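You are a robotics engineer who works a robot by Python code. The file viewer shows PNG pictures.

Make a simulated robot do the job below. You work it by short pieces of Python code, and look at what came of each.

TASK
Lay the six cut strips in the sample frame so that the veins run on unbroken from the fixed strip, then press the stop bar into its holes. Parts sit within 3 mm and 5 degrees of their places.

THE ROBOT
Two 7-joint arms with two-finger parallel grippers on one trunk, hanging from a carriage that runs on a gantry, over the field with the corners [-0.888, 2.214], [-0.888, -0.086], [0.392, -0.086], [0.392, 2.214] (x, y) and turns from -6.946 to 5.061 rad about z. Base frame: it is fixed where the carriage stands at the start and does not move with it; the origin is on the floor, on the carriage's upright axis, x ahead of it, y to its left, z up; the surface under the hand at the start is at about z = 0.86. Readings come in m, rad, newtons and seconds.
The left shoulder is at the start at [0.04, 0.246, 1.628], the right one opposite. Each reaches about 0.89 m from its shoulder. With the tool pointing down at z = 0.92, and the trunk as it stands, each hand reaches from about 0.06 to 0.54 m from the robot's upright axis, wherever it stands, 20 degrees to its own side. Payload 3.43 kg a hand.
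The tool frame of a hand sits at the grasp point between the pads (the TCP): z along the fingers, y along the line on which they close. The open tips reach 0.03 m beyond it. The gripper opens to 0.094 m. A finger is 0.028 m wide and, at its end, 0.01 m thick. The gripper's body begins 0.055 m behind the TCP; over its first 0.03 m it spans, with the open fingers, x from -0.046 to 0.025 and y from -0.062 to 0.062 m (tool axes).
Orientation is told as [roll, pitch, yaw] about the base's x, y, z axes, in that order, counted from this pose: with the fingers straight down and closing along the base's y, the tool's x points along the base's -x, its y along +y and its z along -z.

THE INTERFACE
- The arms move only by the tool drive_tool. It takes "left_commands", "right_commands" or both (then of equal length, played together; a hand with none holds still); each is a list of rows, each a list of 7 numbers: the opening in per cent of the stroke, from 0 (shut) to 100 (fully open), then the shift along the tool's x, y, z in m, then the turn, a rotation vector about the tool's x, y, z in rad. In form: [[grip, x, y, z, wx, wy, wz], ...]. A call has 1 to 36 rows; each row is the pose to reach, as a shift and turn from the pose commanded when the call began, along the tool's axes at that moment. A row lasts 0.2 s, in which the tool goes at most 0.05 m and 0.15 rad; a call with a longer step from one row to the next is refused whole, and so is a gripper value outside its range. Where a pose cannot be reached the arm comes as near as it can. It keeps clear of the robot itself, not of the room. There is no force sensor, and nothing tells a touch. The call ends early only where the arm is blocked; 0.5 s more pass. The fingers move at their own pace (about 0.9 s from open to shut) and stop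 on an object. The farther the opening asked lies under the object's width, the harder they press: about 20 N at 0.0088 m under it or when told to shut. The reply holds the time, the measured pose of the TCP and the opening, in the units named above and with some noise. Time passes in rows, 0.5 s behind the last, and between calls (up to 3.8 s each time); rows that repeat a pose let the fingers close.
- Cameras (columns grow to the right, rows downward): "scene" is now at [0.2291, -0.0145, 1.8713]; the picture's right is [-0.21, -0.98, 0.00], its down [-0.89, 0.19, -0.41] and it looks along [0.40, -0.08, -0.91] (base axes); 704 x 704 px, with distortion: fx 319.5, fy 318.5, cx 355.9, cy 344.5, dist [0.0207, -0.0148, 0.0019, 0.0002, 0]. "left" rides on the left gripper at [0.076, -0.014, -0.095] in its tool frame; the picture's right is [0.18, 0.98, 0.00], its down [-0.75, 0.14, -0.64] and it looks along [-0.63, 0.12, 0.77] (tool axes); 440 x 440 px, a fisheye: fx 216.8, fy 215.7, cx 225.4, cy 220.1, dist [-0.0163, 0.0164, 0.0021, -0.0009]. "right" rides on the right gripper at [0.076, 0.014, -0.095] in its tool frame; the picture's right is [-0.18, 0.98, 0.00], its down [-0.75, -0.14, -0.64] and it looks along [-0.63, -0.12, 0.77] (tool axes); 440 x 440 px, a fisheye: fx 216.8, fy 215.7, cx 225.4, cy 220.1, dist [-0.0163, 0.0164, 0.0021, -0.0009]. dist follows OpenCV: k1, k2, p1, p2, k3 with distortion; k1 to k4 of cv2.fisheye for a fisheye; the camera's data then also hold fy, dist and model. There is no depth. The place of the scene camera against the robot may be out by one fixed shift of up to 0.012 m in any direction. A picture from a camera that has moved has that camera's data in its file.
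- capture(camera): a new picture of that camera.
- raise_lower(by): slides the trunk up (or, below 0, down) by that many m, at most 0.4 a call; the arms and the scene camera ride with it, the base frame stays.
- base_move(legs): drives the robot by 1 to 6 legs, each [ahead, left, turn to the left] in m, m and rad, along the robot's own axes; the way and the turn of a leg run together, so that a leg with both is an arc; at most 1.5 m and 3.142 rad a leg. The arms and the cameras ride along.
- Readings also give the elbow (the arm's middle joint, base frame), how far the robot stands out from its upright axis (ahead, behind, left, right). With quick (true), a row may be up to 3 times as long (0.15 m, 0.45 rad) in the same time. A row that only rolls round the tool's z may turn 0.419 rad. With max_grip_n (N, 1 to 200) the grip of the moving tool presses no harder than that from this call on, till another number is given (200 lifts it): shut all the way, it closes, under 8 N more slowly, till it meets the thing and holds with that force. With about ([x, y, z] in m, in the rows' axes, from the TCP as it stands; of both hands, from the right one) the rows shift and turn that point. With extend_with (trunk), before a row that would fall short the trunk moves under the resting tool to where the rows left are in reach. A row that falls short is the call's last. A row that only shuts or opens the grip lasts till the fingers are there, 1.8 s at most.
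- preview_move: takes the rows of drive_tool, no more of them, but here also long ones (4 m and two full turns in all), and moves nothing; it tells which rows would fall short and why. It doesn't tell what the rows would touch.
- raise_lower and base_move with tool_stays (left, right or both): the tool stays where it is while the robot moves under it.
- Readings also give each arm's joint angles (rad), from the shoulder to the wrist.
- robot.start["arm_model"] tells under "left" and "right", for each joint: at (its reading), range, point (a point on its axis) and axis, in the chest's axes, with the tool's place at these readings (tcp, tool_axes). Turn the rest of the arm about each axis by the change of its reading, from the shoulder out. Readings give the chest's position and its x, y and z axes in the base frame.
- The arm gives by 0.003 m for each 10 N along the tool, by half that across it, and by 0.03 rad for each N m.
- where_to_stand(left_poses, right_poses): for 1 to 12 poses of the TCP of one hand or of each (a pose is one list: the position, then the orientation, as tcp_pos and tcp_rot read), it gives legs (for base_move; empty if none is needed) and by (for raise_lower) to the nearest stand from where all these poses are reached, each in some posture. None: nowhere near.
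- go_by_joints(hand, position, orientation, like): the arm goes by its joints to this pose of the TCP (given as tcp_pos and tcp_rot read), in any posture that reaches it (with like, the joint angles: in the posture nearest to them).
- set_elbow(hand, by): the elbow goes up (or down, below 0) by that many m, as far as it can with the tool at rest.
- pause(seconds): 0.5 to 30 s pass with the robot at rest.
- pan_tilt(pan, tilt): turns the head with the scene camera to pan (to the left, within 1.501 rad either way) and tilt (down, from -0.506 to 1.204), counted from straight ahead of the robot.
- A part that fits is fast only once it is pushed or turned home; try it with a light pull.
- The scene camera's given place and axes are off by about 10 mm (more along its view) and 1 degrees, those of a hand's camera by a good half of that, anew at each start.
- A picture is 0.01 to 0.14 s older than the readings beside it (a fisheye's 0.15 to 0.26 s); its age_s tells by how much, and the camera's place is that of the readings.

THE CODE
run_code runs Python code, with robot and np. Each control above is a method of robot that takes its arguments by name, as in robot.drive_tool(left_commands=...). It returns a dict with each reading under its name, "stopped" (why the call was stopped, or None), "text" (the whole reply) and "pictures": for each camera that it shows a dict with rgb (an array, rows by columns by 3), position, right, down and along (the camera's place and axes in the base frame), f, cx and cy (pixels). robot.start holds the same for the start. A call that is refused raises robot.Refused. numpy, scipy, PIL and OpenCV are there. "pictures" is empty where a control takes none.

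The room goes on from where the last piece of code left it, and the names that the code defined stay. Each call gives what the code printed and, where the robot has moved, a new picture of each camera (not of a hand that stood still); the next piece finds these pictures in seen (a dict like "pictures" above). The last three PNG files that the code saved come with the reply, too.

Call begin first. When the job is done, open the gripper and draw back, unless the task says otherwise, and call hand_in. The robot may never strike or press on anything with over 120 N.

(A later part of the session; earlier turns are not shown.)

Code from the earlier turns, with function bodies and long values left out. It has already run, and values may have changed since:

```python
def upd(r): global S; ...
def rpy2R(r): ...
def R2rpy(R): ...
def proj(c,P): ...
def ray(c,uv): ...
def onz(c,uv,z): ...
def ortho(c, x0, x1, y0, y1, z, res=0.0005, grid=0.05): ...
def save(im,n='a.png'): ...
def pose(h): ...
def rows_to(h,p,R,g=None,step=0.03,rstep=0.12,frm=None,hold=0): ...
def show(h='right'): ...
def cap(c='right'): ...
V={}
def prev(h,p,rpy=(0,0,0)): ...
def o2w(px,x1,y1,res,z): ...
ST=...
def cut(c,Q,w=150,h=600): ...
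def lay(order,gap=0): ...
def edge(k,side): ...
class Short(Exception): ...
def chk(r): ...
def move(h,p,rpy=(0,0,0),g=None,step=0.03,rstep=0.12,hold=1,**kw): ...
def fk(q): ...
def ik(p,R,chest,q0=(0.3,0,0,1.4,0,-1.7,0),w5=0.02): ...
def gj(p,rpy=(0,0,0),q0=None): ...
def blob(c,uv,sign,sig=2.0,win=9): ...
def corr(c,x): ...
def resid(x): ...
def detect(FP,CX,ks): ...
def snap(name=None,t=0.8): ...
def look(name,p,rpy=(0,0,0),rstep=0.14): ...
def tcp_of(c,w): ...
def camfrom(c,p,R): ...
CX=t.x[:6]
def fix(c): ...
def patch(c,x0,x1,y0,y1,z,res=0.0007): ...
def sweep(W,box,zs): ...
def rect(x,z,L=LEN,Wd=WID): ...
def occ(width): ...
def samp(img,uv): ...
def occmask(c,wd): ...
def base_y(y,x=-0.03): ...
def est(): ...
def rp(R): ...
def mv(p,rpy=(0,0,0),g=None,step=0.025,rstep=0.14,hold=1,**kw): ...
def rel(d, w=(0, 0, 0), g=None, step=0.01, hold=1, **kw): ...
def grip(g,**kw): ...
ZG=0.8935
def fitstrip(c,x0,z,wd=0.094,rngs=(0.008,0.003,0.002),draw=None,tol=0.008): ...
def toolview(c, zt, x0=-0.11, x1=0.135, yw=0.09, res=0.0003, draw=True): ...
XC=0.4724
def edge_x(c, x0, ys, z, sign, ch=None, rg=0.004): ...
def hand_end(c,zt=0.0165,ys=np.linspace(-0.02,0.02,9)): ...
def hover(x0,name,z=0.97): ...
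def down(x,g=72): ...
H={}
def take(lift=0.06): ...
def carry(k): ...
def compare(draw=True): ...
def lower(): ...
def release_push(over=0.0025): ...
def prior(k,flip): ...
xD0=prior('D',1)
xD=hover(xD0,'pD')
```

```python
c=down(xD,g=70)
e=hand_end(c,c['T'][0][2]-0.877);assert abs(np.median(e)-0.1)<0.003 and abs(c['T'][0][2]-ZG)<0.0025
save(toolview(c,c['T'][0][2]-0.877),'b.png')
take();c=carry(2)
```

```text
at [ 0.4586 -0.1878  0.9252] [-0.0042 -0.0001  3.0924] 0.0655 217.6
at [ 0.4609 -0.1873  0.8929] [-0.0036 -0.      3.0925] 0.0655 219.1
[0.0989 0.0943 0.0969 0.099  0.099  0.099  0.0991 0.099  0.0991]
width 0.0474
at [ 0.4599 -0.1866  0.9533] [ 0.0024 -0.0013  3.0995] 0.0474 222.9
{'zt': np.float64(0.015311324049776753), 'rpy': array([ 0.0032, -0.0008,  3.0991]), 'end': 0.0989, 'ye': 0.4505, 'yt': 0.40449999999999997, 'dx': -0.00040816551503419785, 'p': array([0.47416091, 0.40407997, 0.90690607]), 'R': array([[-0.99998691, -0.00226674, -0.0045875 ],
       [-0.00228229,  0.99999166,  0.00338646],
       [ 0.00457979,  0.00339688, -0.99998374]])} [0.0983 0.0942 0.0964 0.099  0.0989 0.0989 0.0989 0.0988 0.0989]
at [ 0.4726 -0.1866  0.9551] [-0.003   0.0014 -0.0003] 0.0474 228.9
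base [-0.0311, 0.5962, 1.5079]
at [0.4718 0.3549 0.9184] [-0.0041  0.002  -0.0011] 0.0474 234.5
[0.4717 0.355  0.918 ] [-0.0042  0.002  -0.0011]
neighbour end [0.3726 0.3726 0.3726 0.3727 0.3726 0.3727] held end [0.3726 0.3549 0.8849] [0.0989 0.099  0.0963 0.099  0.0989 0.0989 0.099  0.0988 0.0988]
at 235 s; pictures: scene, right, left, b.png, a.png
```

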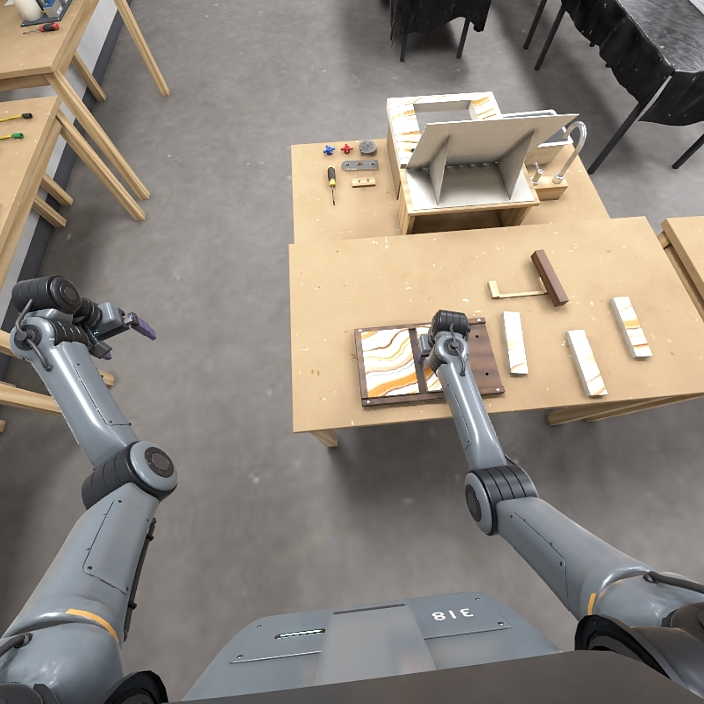

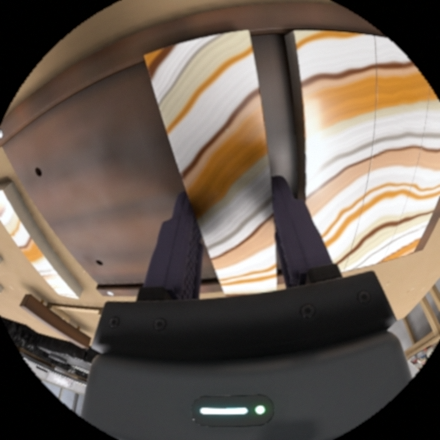

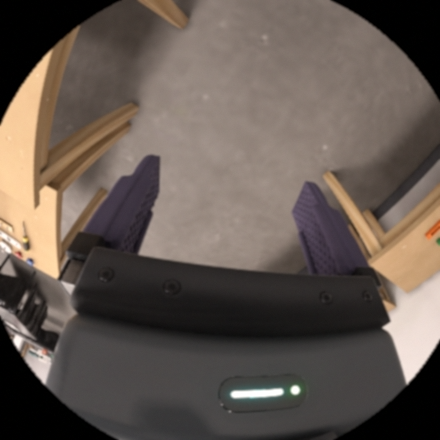

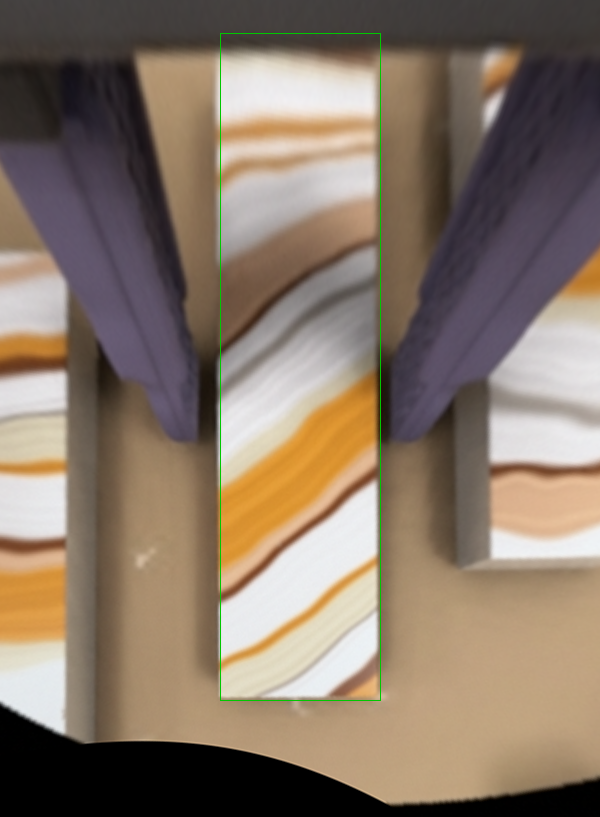

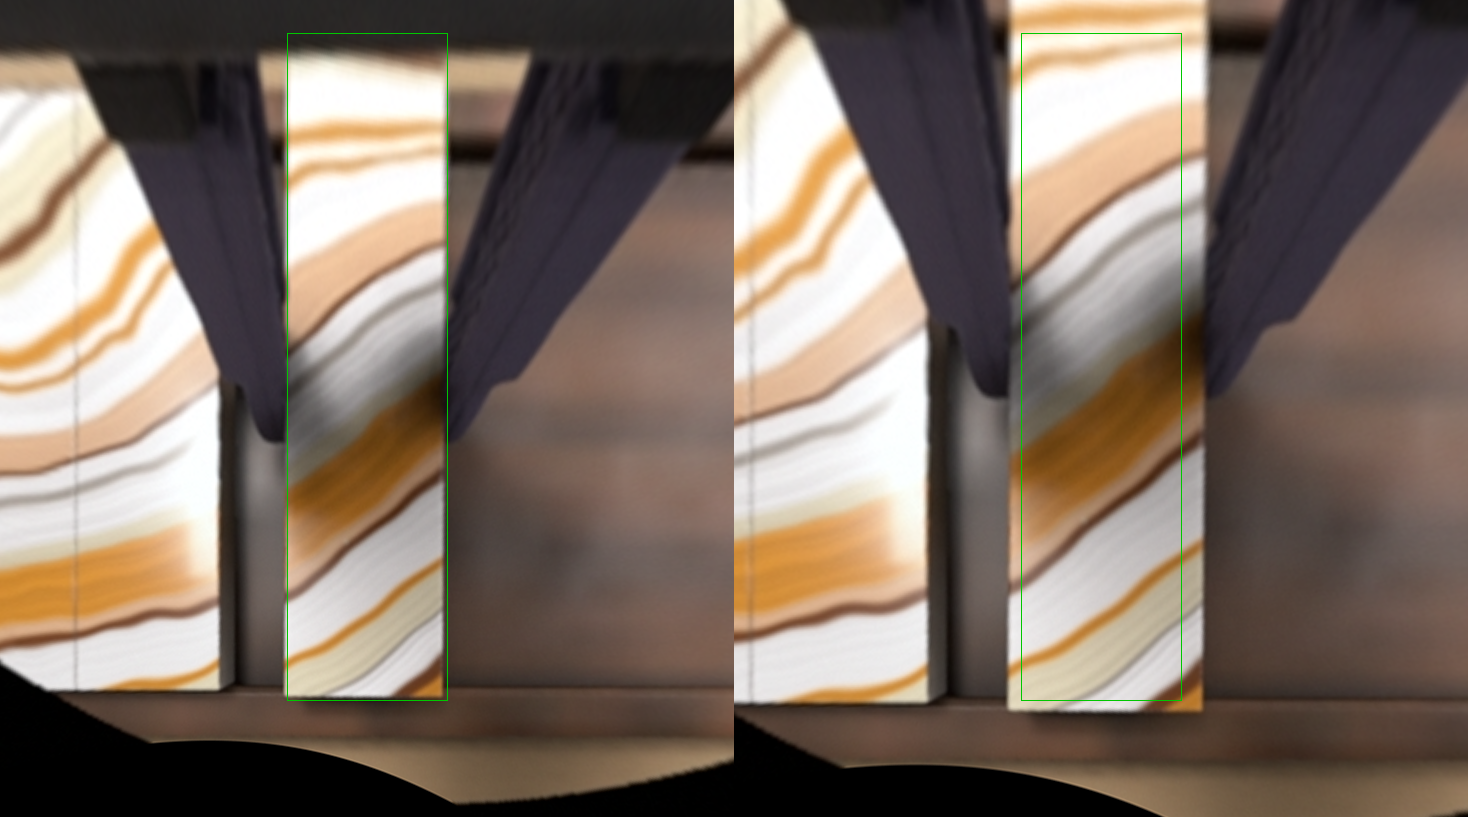

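```python
def seated():
    assert H['p'][2]-H['zt']<0.8930 and abs(rp(H['R'])[1])<0.012, 'not seated'
c=lower();seated();save(toolview(c,H['zt'],yw=0.11),'c.png')
release_push()
base_y(0.32,-0.02)
xA=hover(np.array([0.5025,0.082,-0.19]),'pA')
```

```text
[0.4717 0.3555 0.918 ] [-0.0034  0.002  -0.0008]
neighbour end [0.3726 0.3726 0.3726 0.3726 0.3726 0.3727] held end [0.3726 0.3555 0.8849] [0.0989 0.099  0.0963 0.099  0.0989 0.0989 0.099  0.0988 0.0988]
at [0.4722 0.3554 0.9063] [ 0.0028  0.0001 -0.0002] 0.0474 237.0
[0.4724 0.3557 0.9064] [ 0.0025 -0.0003  0.0006]
neighbour end [0.373 0.373 0.373] held end [0.3734 0.3557 0.873 ] [0.0989 0.099  0.0962 0.099  0.0989 0.0989 0.099  0.0988 0.0989]
width 0.0567
at [0.4722 0.3546 0.9443] [ 0.0019  0.0002 -0.0006] 0.0564 239.6
at [0.4724 0.3102 0.9443] [-0.0021  0.0057  1.5726] 0.0933 242.4
at [0.4735 0.3092 0.9079] [-0.0003 -0.003   1.5701] 0.0933 243.7
at [0.4731 0.3406 0.9086] [0.0002 0.0001 1.5714] 0.0933 245.8
pushed to [0.4732 0.3405 0.9086] nominal 0.34049999999999997
at [0.4725 0.3346 0.9076] [-0.0008 -0.0026  1.5696] 0.0933 247.1
at [0.472  0.3337 0.9669] [-0.0002 -0.0029  1.5697] 0.0933 248.4
base [-0.0206, 0.3197, 1.5073]
at [0.511  0.0814 0.9699] [ 0.001  -0.     -0.1888] 0.0933 254.5
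[0.314, -0.024, -0.059, 1.246, 0.312, -1.559, -0.059]
fit [ 0.5041  0.0861 -0.1616  0.1995  0.0481] [10, 29, 13, 31]
at 255 s; pictures: scene, right, left, c.png, b.png, a.png
```

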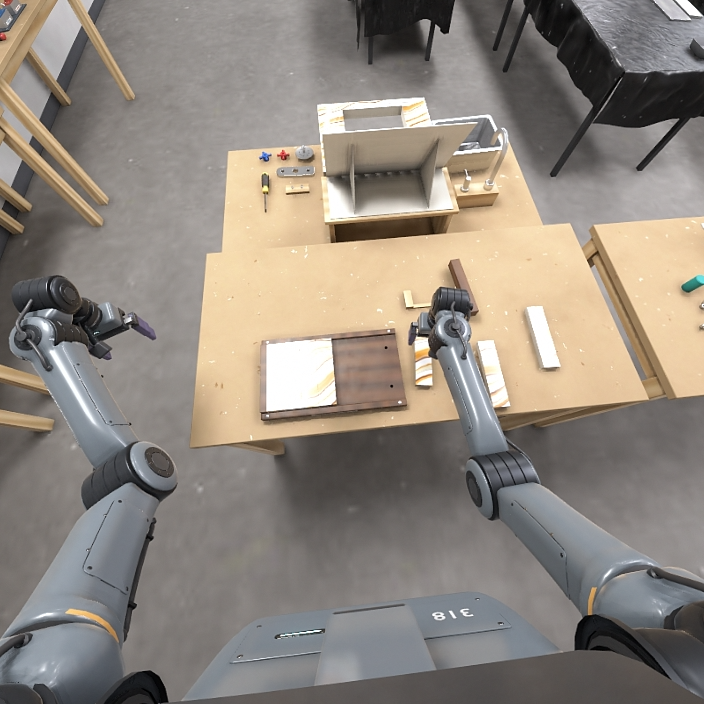

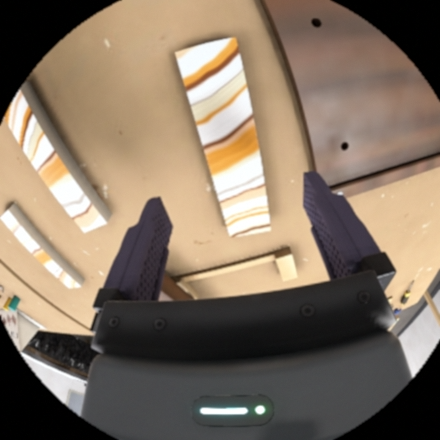

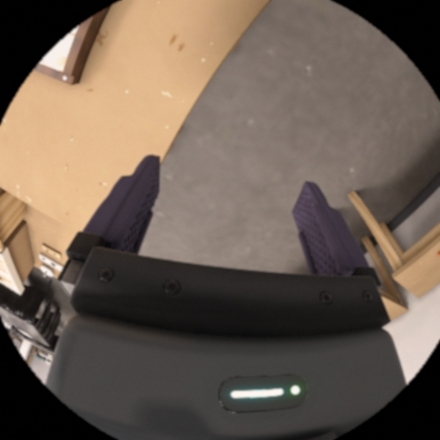

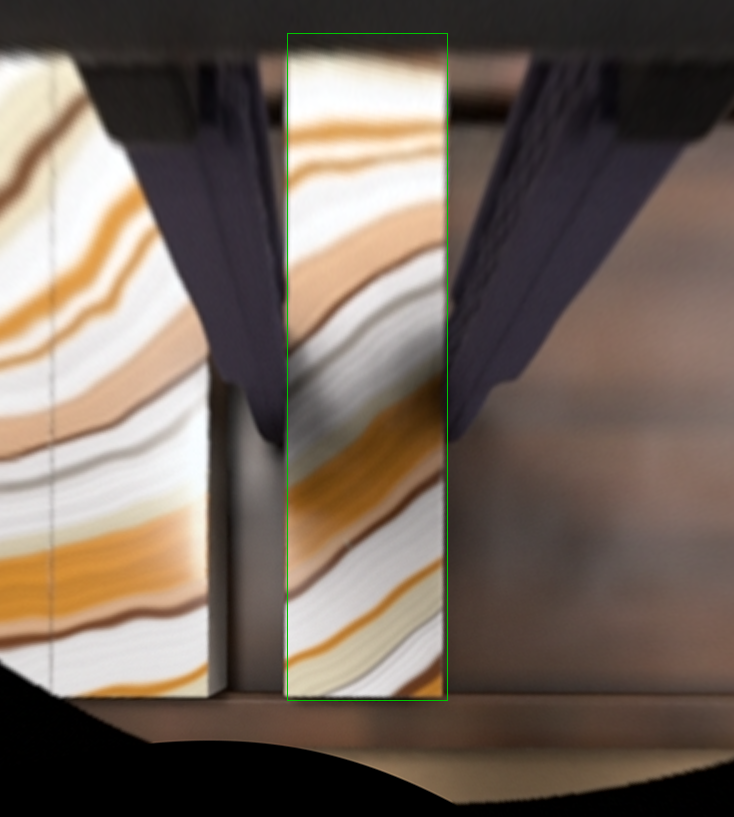

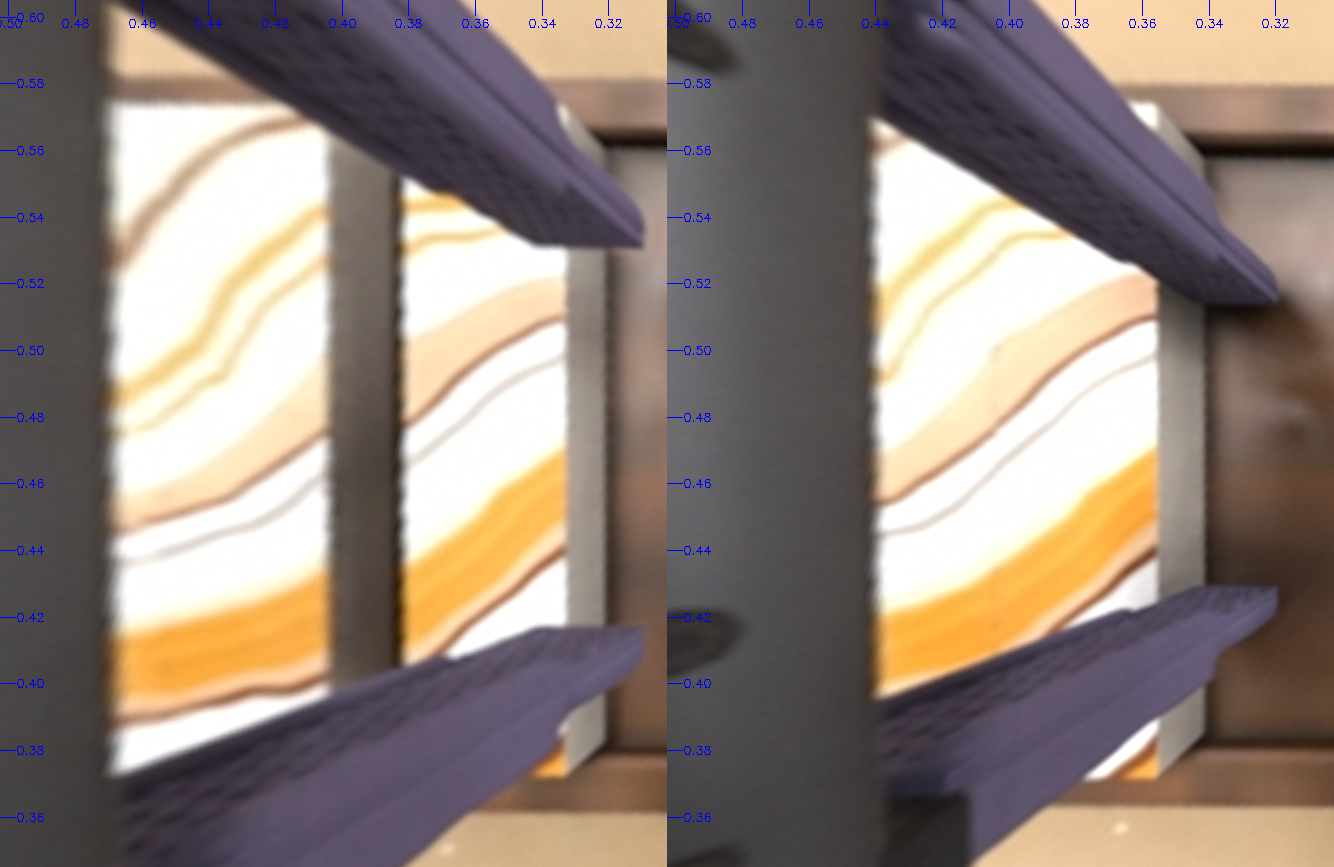

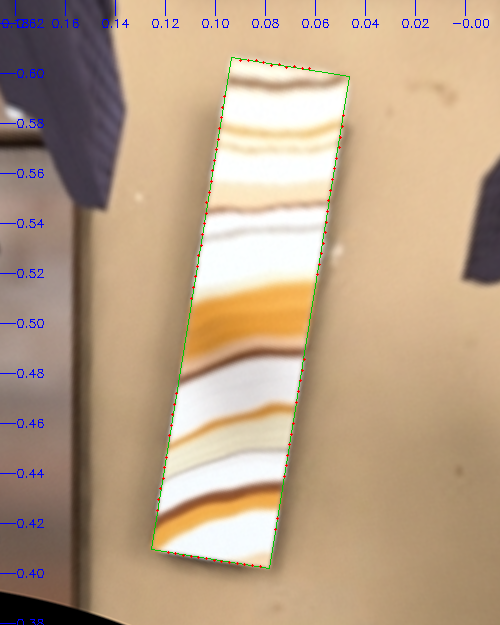

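```python
def pick(x):
    c=down(x,g=70)
    e=hand_end(c,c['T'][0][2]-0.877);assert abs(np.median(e)-0.1)<0.003 and abs(c['T'][0][2]-ZG)<0.0025
    take()
pick(xA);c=carry(3);c=lower();seated()
```

```text
at [0.5037 0.085  0.9256] [ 0.0014  0.003  -0.1632] 0.0658 256.4
at [0.5053 0.0859 0.8948] [ 0.0013 -0.0035 -0.1638] 0.0658 257.4
[0.1003 0.1004 0.1005 0.1006 0.1007 0.1007 0.1008 0.1008 0.1007]
width 0.0475
at [0.5054 0.0871 0.9537] [ 0.0008 -0.0031 -0.1636] 0.0475 260.9
{'zt': np.float64(0.017551414433446544), 'rpy': array([ 0.001 , -0.0034, -0.1638]), 'end': 0.1005, 'ye': 0.40249999999999997, 'yt': 0.35649999999999993, 'dx': -0.00042009150255051253, 'p': array([0.47240893, 0.35565707, 0.90638471]), 'R': array([[-0.99999975, -0.00062096,  0.00033418],
       [-0.00062014,  0.99999679,  0.00245798],
       [-0.00033571,  0.00245777, -0.99999692]])} [0.1002 0.1002 0.1002 0.1003 0.1004 0.1005 0.1004 0.1005 0.1005]
at [0.4724 0.0859 0.9542] [ 0.0021  0.0011 -0.0008] 0.0475 262.4
base [-0.0302, 0.5399, 1.5077]
at [0.4748 0.3066 0.9203] [-0.0003  0.0021 -0.0025] 0.0475 266.2
[0.4746 0.3067 0.9202] [-0.0003  0.0021 -0.0033]
neighbour end [0.3732 0.3731 0.3734 0.3732 0.3732] held end [0.3739 0.307  0.8849] [0.1005 0.1005 0.1006 0.1006 0.1006 0.1007 0.1007 0.1007 0.1007]
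[0.4746 0.3067 0.9202] [-0.0003  0.0022 -0.0033]
neighbour end [0.3732 0.3731 0.3734 0.3731 0.3732] held end [0.3738 0.307  0.8849] [0.1005 0.1005 0.1005 0.1006 0.1006 0.1007 0.1007 0.1007 0.1007]
at [0.4746 0.3067 0.9202] [-0.0003  0.0021 -0.0033] 0.0475 267.8
[0.4746 0.3067 0.9202] [-0.0003  0.0022 -0.0033]
neighbour end [0.3731 0.373  0.3734 0.3731 0.3731] held end [0.3738 0.307  0.8849] [0.1005 0.1005 0.1006 0.1006 0.1006 0.1007 0.1007 0.1007 0.1007]
at [0.4725 0.3069 0.9196] [-0.0002  0.0026 -0.0027] 0.0475 268.9
[0.473  0.3069 0.9201] [-0.0002  0.0019 -0.0027]
neighbour end [0.3727 0.3726 0.3727 0.3727 0.3727 0.3726] held end [0.3723 0.3072 0.8847] [0.1005 0.1005 0.1006 0.1006 0.1006 0.1007 0.1007 0.1007 0.1007]
at [0.4727 0.3069 0.9086] [-0.0003 -0.0032 -0.001 ] 0.0475 270.8
[0.4727 0.3068 0.9085] [-0.     -0.0029 -0.0014]
neighbour end [0.3723 0.3724 0.3746] held end [0.3722 0.3069 0.8727] [0.1005 0.1005 0.1006 0.1006 0.1006 0.1006 0.1007 0.1006 0.1006]
at 271 s; pictures: scene, right, left, a.png
```

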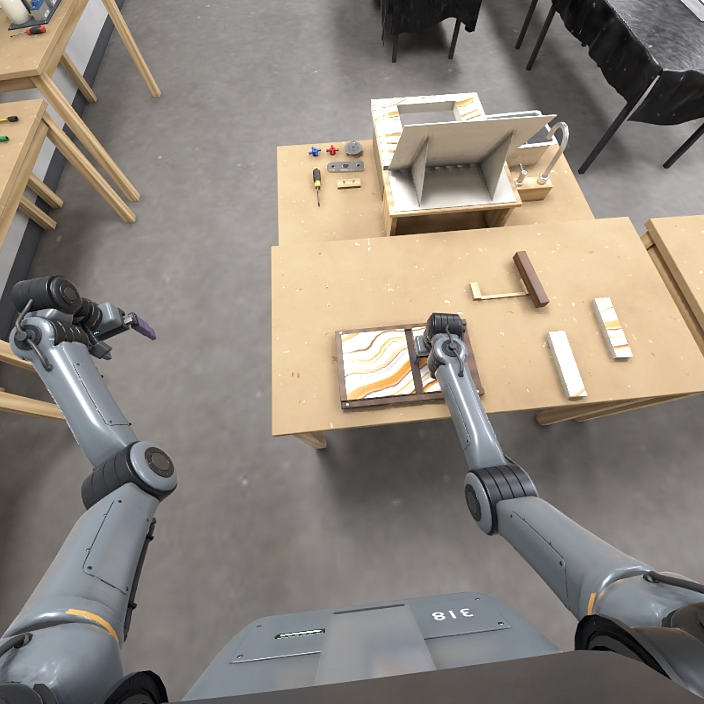

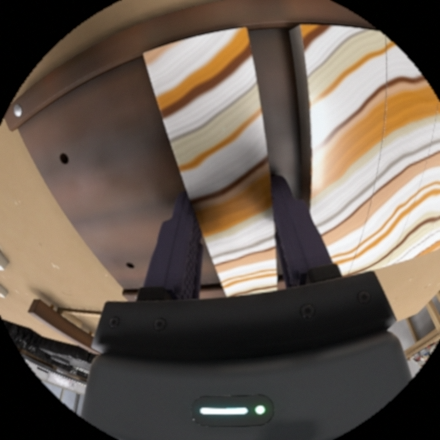

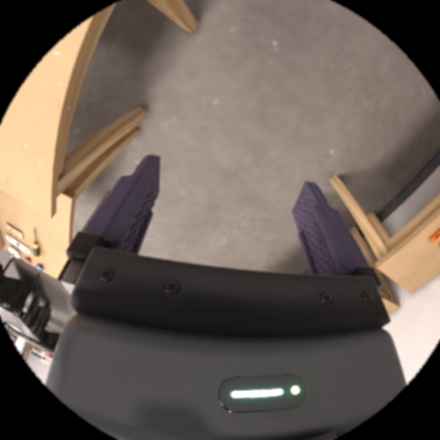

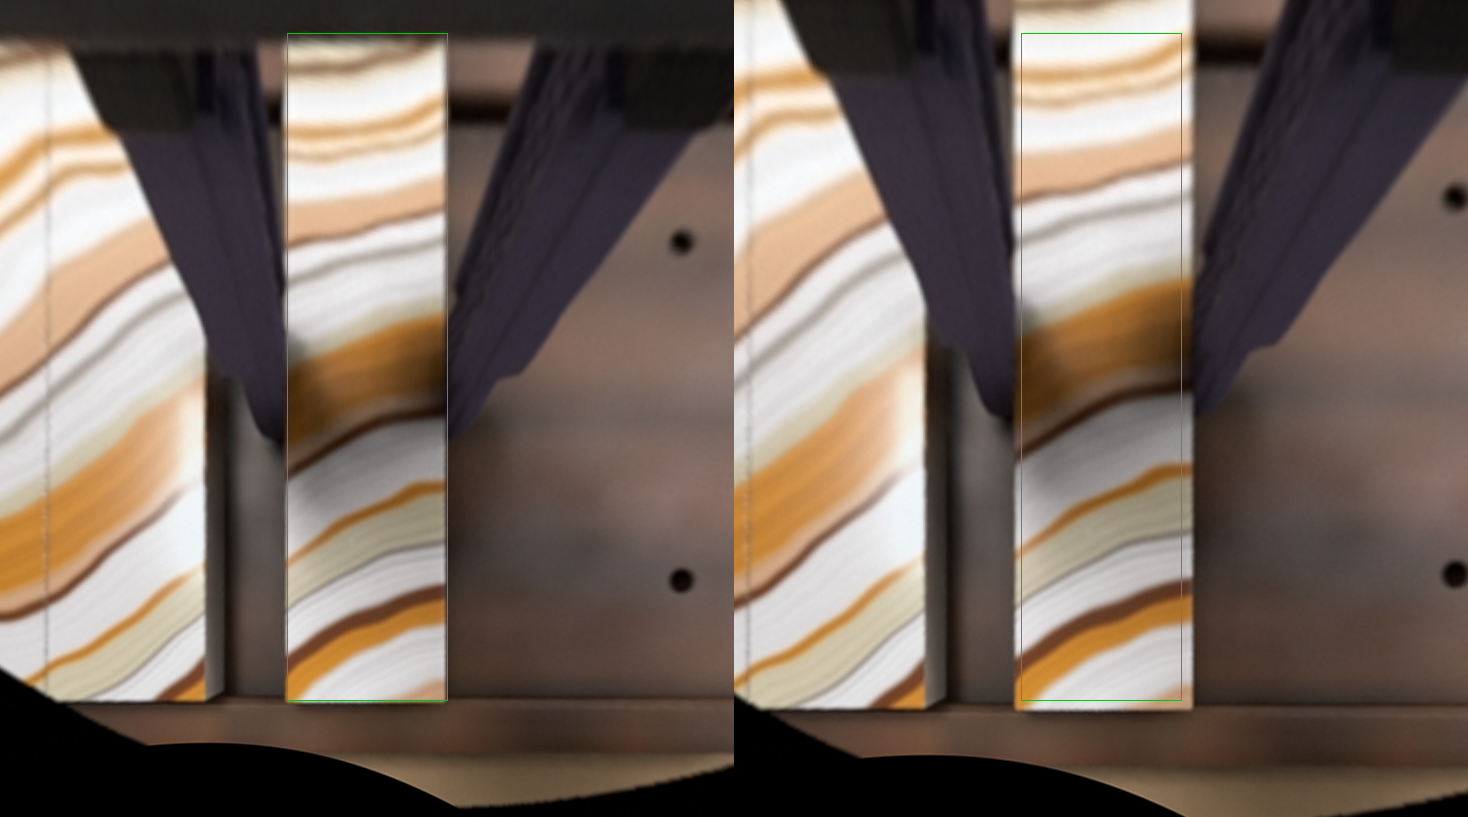

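```python
release_push()
xE0=prior('E',0);print(xE0)
base_y(-0.04,0.0)
xE=hover(xE0,'pE')
```

```text
width 0.0567
at [0.4717 0.3074 0.946 ] [ 0.0002 -0.0019 -0.0014] 0.0567 273.3
at [0.4741 0.2613 0.9458] [0.0019 0.002  1.5746] 0.0934 276.2
at [0.4714 0.2622 0.9071] [0.0016 0.003  1.5735] 0.0934 278.3
at [0.4714 0.2926 0.9075] [ 0.0021 -0.0021  1.5703] 0.0933 280.6
pushed to [0.4715 0.2926 0.9075] nominal 0.2925
at [0.4705 0.2861 0.9067] [ 0.0023 -0.0053  1.5722] 0.0934 282.0
at [0.4693 0.2864 0.9678] [ 0.0023 -0.0045  1.571 ] 0.0934 282.9
[ 0.51966199 -0.28358147 -0.05509423]
base [0.004, -0.0442, 1.508]
at [ 0.5311 -0.2839  0.97  ] [-0.0035  0.0012 -0.055 ] 0.0934 289.5
[0.284, -0.007, -0.037, 1.285, 0.161, -1.573, -0.063]
fit [ 0.5219 -0.2847 -0.0564  0.1991  0.0481] [11, 29, 14, 29]
at 290 s; pictures: scene, right, left, b.png, a.png
```

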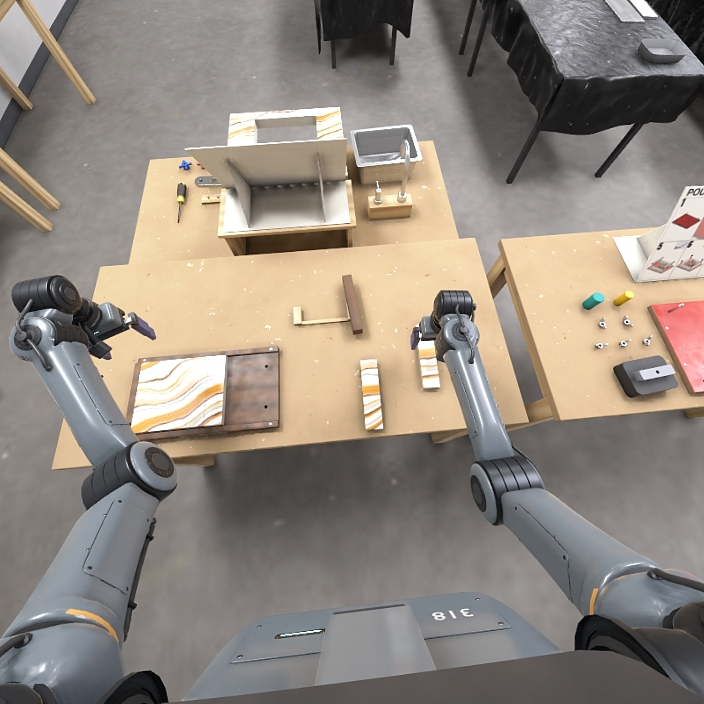

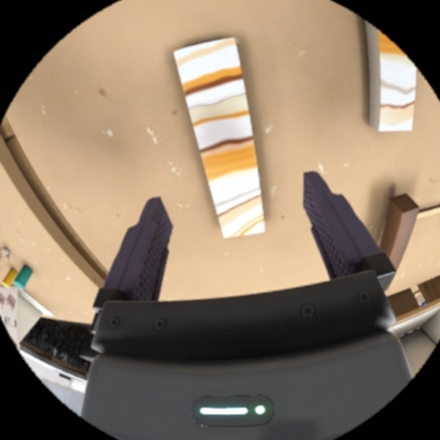

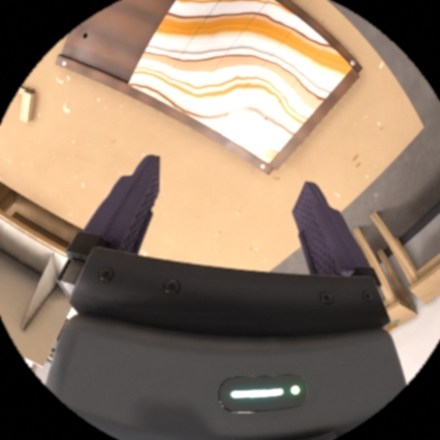

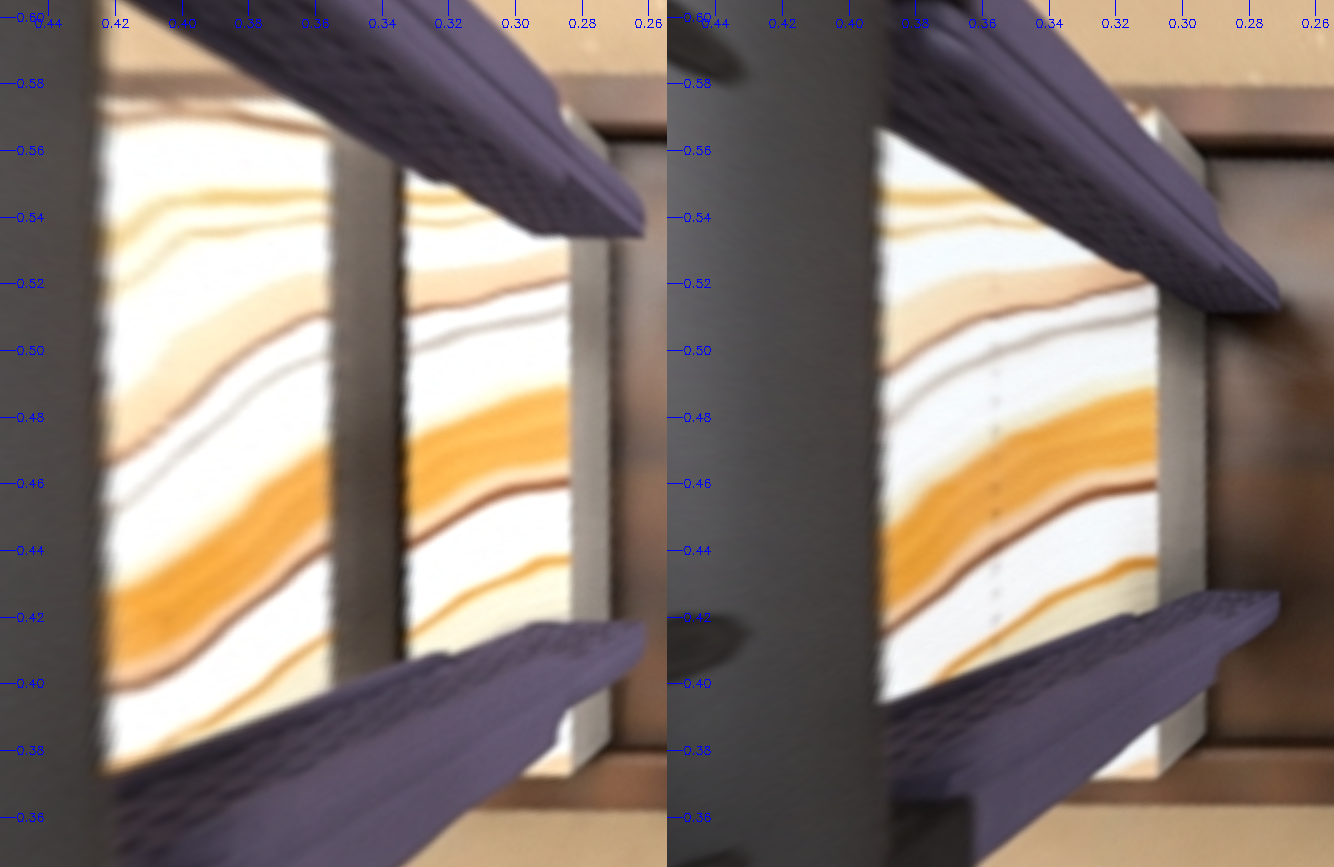

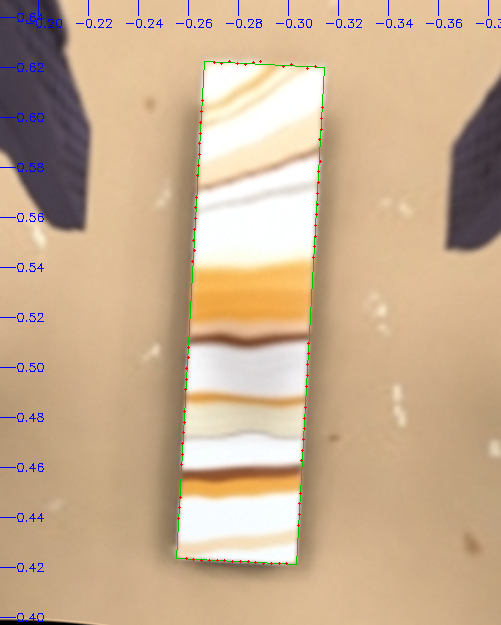

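```python
pick(xE);c=carry(4);c=lower();seated()
```

```text
at [ 0.5202 -0.2849  0.9258] [ 0.0016  0.0005 -0.0609] 0.0657 291.3
at [ 0.5225 -0.2842  0.8927] [ 0.0012  0.0001 -0.0521] 0.0657 292.4
[0.1001 0.1003 0.1004 0.1004 0.1004 0.1003 0.1004 0.1003 0.1002]
width 0.0474
at [ 0.5225 -0.2854  0.9531] [ 0.0018  0.0004 -0.0528] 0.0474 296.1
{'zt': np.float64(0.015593733020118572), 'rpy': array([ 0.0016,  0.0009, -0.053 ]), 'end': 0.1, 'ye': 0.3545, 'yt': 0.30849999999999994, 'dx': 0.00016926786986221076, 'p': array([0.47272825, 0.30680774, 0.90851945]), 'R': array([[-0.99999491,  0.00140085,  0.00286831],
       [ 0.00140078,  0.99999902, -0.00002752],
       [-0.00286835, -0.0000235 , -0.99999589]])} [0.0998 0.1    0.1001 0.1    0.1    0.1    0.0999 0.1001 0.1   ]
at [ 0.4731 -0.2829  0.9558] [ 0.0018 -0.0012 -0.0044] 0.0474 298.1
base [-0.027, 0.4988, 1.5075]
at [0.4727 0.2591 0.917 ] [ 0.0022  0.0022 -0.0025] 0.0474 303.6
[0.4725 0.2593 0.9176] [ 0.0021  0.0022 -0.002 ]
neighbour end [0.3722 0.3722 0.3722 0.3722 0.3722 0.3722] held end [0.3722 0.2595 0.8842] [0.1001 0.1002 0.1003 0.1003 0.1002 0.1002 0.1002 0.1002 0.1001]
[0.4723 0.2592 0.9173] [ 0.0021  0.003  -0.002 ]
neighbour end [0.372  0.372  0.3719 0.372  0.3719 0.3719] held end [0.372  0.2595 0.884 ] [0.1001 0.1002 0.1003 0.1003 0.1002 0.1002 0.1002 0.1002 0.1001]
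at [0.472  0.2599 0.907 ] [ 0.0022  0.0014 -0.0025] 0.0474 306.0
[0.472 0.26  0.907] [ 0.0023  0.001  -0.0016]
neighbour end [0.372  0.372  0.372  0.3721] held end [0.3718 0.2602 0.8735] [0.1001 0.1002 0.1002 0.1002 0.1002 0.1002 0.1001 0.1002 0.1001]
at 307 s; pictures: scene, right, left, a.png
```

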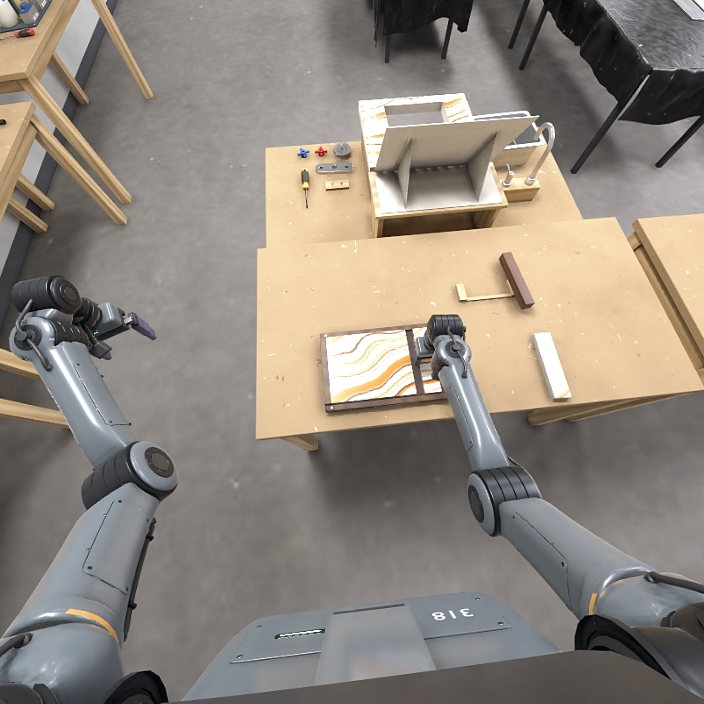

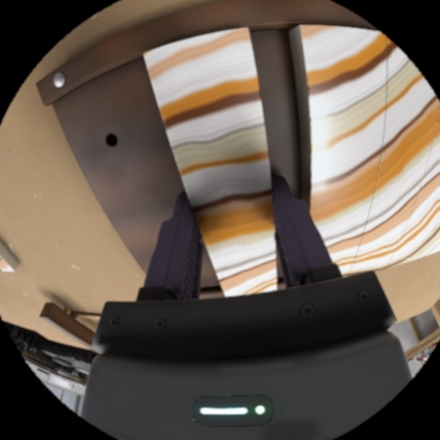

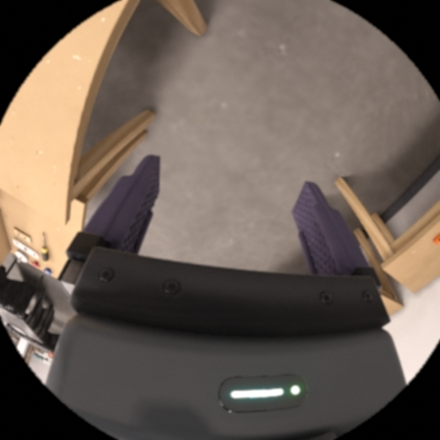

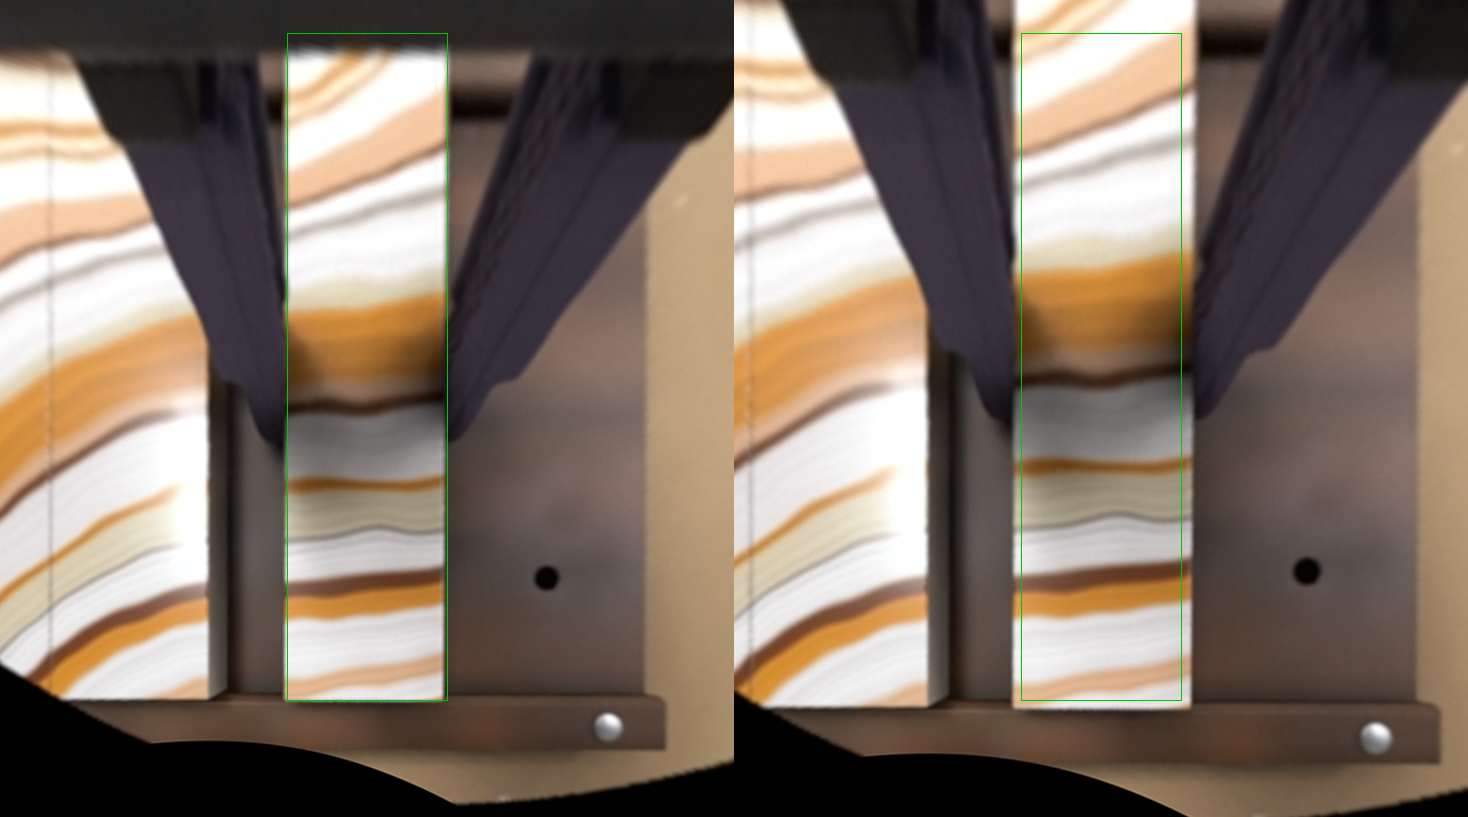

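```python
release_push()
base_y(0.13,-0.07)
xC=hover(np.array([0.422,-0.1055,-0.035]),'pC')
```

```text
width 0.0566
at [0.4721 0.2598 0.9461] [ 0.0023  0.001  -0.0018] 0.0566 308.4
at [0.4715 0.2133 0.9445] [-0.0037  0.0071  1.5721] 0.0935 311.4
at [0.4737 0.2135 0.9066] [ 0.0049 -0.0043  1.569 ] 0.0935 313.1
at [0.4723 0.245  0.9076] [ 0.0055 -0.0018  1.5703] 0.0935 315.1
pushed to [0.4723 0.245  0.9076] nominal 0.2445
at [0.4725 0.2378 0.9089] [ 0.0041 -0.0045  1.5679] 0.0935 316.5
at [0.4716 0.2366 0.9666] [ 0.0046 -0.0042  1.5691] 0.0935 317.6
base [-0.066, 0.1232, 1.5087]
at [ 0.4309 -0.106   0.9696] [-0.      0.0024 -0.0343] 0.0935 323.8
[0.192, -0.007, -0.044, 1.405, 0.063, -1.6, 0.023]
fit [ 0.4219 -0.1058 -0.0332  0.1997  0.0481] [14, 27, 7, 30]
at 325 s; pictures: scene, right, left, b.png, a.png
```

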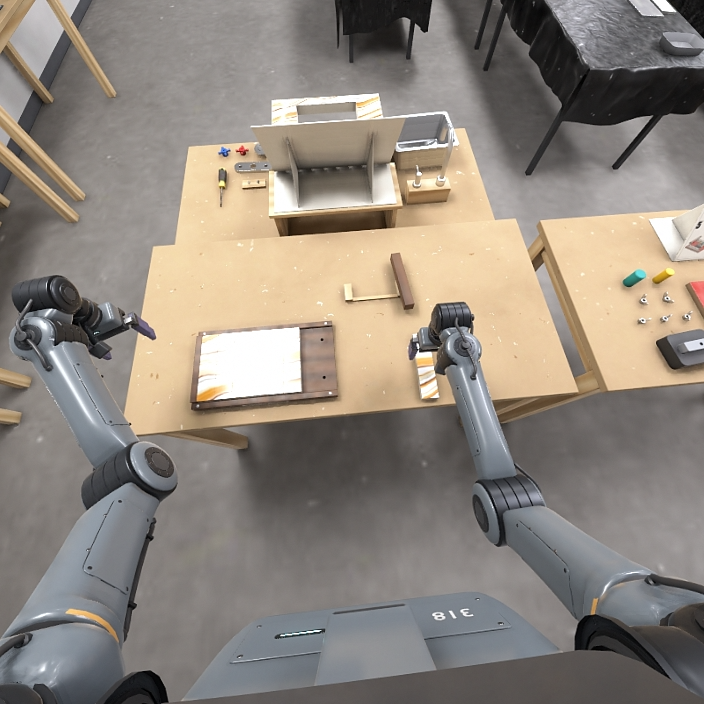

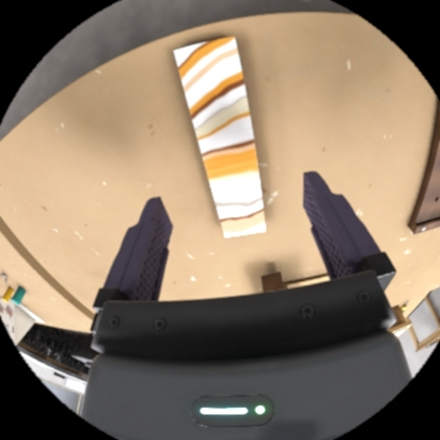

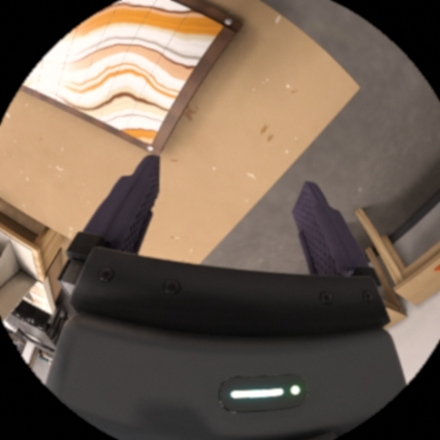

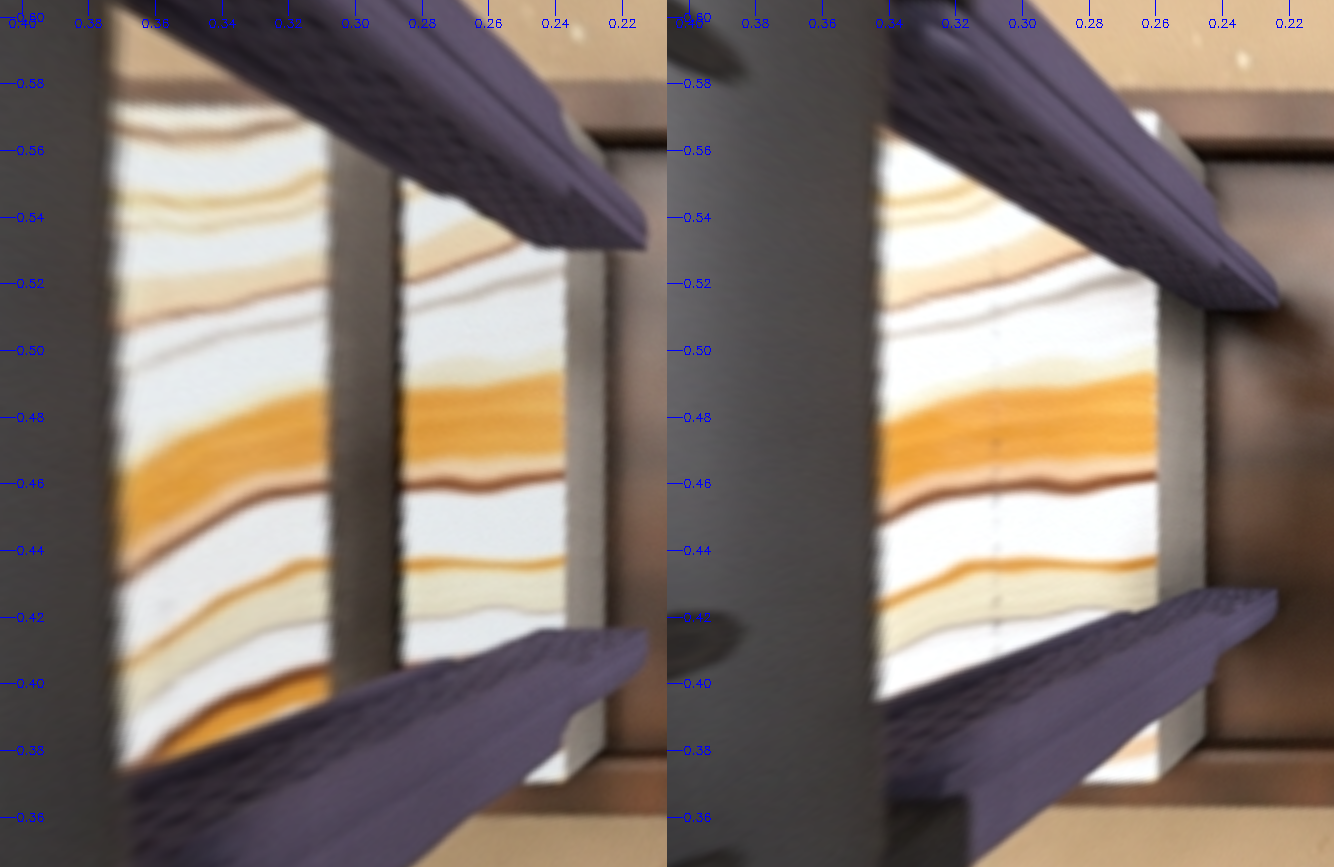

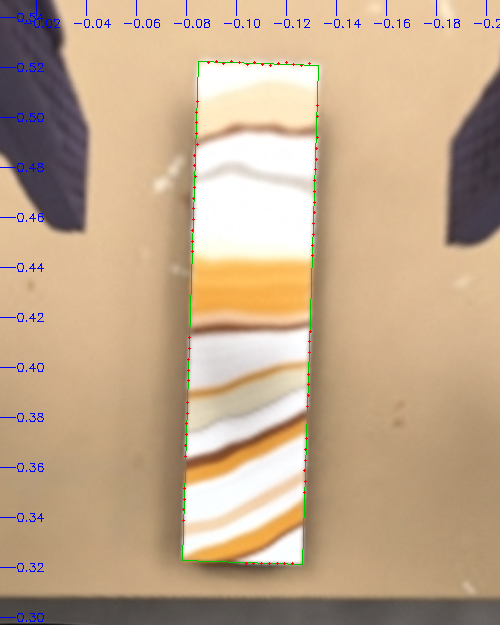

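```python
pick(xC);c=carry(5);c=lower();seated()
```

```text
at [ 0.4222 -0.1058  0.9247] [ 0.0002  0.0037 -0.0347] 0.0657 325.4
at [ 0.4225 -0.1056  0.8942] [-0.0002 -0.0056 -0.0339] 0.0657 326.4
[0.1002 0.1002 0.1003 0.1003 0.1004 0.0983 0.0999 0.1003 0.0965]
width 0.047
at [ 0.4227 -0.1054  0.9539] [-0.0008 -0.006  -0.0344] 0.047 329.9
{'zt': np.float64(0.017654526935568793), 'rpy': array([-0.001 , -0.0072, -0.0343]), 'end': 0.103, 'ye': 0.3065, 'yt': 0.26049999999999995, 'dx': 0.00018697749461482616, 'p': array([0.47204498, 0.25998777, 0.90702562]), 'R': array([[-0.99999824,  0.00161192, -0.0009564 ],
       [ 0.00160968,  0.99999599,  0.00232946],
       [ 0.00096015,  0.00232791, -0.99999683]])} [0.1002 0.1001 0.1002 0.1001 0.1003 0.1028 0.103  0.1032 0.1033]
at [ 0.4704 -0.1045  0.9562] [ 0.0003  0.0039 -0.0031] 0.047 331.4
base [-0.03, 0.4523, 1.5079]
at [0.4751 0.212  0.9208] [-0.0005  0.0021 -0.0034] 0.047 335.1
[0.4747 0.212  0.9205] [-0.0006  0.0037 -0.0034]
neighbour end [0.3721 0.372  0.372  0.3719 0.3719] held end [0.3743 0.2123 0.8852] [0.1003 0.1003 0.1003 0.1003 0.1005 0.1005 0.1    0.1003 0.1003]
[0.4748 0.212  0.9206] [-0.0006  0.0037 -0.0034]
neighbour end [0.3721 0.372  0.3719 0.372  0.3719] held end [0.3744 0.2123 0.8853] [0.1003 0.1003 0.1003 0.1003 0.1005 0.1004 0.1    0.1003 0.1003]
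at [0.4722 0.2112 0.9206] [ 0.0002  0.0032 -0.0047] 0.047 337.5
[0.4722 0.2112 0.9205] [ 0.0002  0.0032 -0.0047]
neighbour end [0.3725 0.3724 0.3723 0.3724 0.3723 0.3724] held end [0.3717 0.2117 0.8852] [0.1003 0.1003 0.1003 0.1003 0.1005 0.1005 0.1001 0.1004 0.1003]
at [0.4734 0.2112 0.9212] [-0.0003  0.0032 -0.0047] 0.047 338.6
[0.4733 0.2112 0.9211] [-0.0003  0.0036 -0.0047]
neighbour end [0.3723 0.3722 0.3722 0.3722 0.3722 0.3723] held end [0.3729 0.2117 0.8858] [0.1003 0.1003 0.1003 0.1003 0.1005 0.1005 0.1001 0.1003 0.1003]
at [0.4734 0.2112 0.9209] [-0.0003  0.0028 -0.0047] 0.047 339.7
at [0.4734 0.2123 0.908 ] [-0.0002 -0.0036 -0.0031] 0.047 341.0
[0.4734 0.2123 0.908 ] [-0.0003 -0.0036 -0.0031]
neighbour end [0.3726 0.3725 0.3724] held end [0.3732 0.2126 0.872 ] [0.1003 0.1003 0.1003 0.1003 0.1004 0.1004 0.1001 0.1003 0.1003]
at 342 s; pictures: scene, right, left, a.png
```

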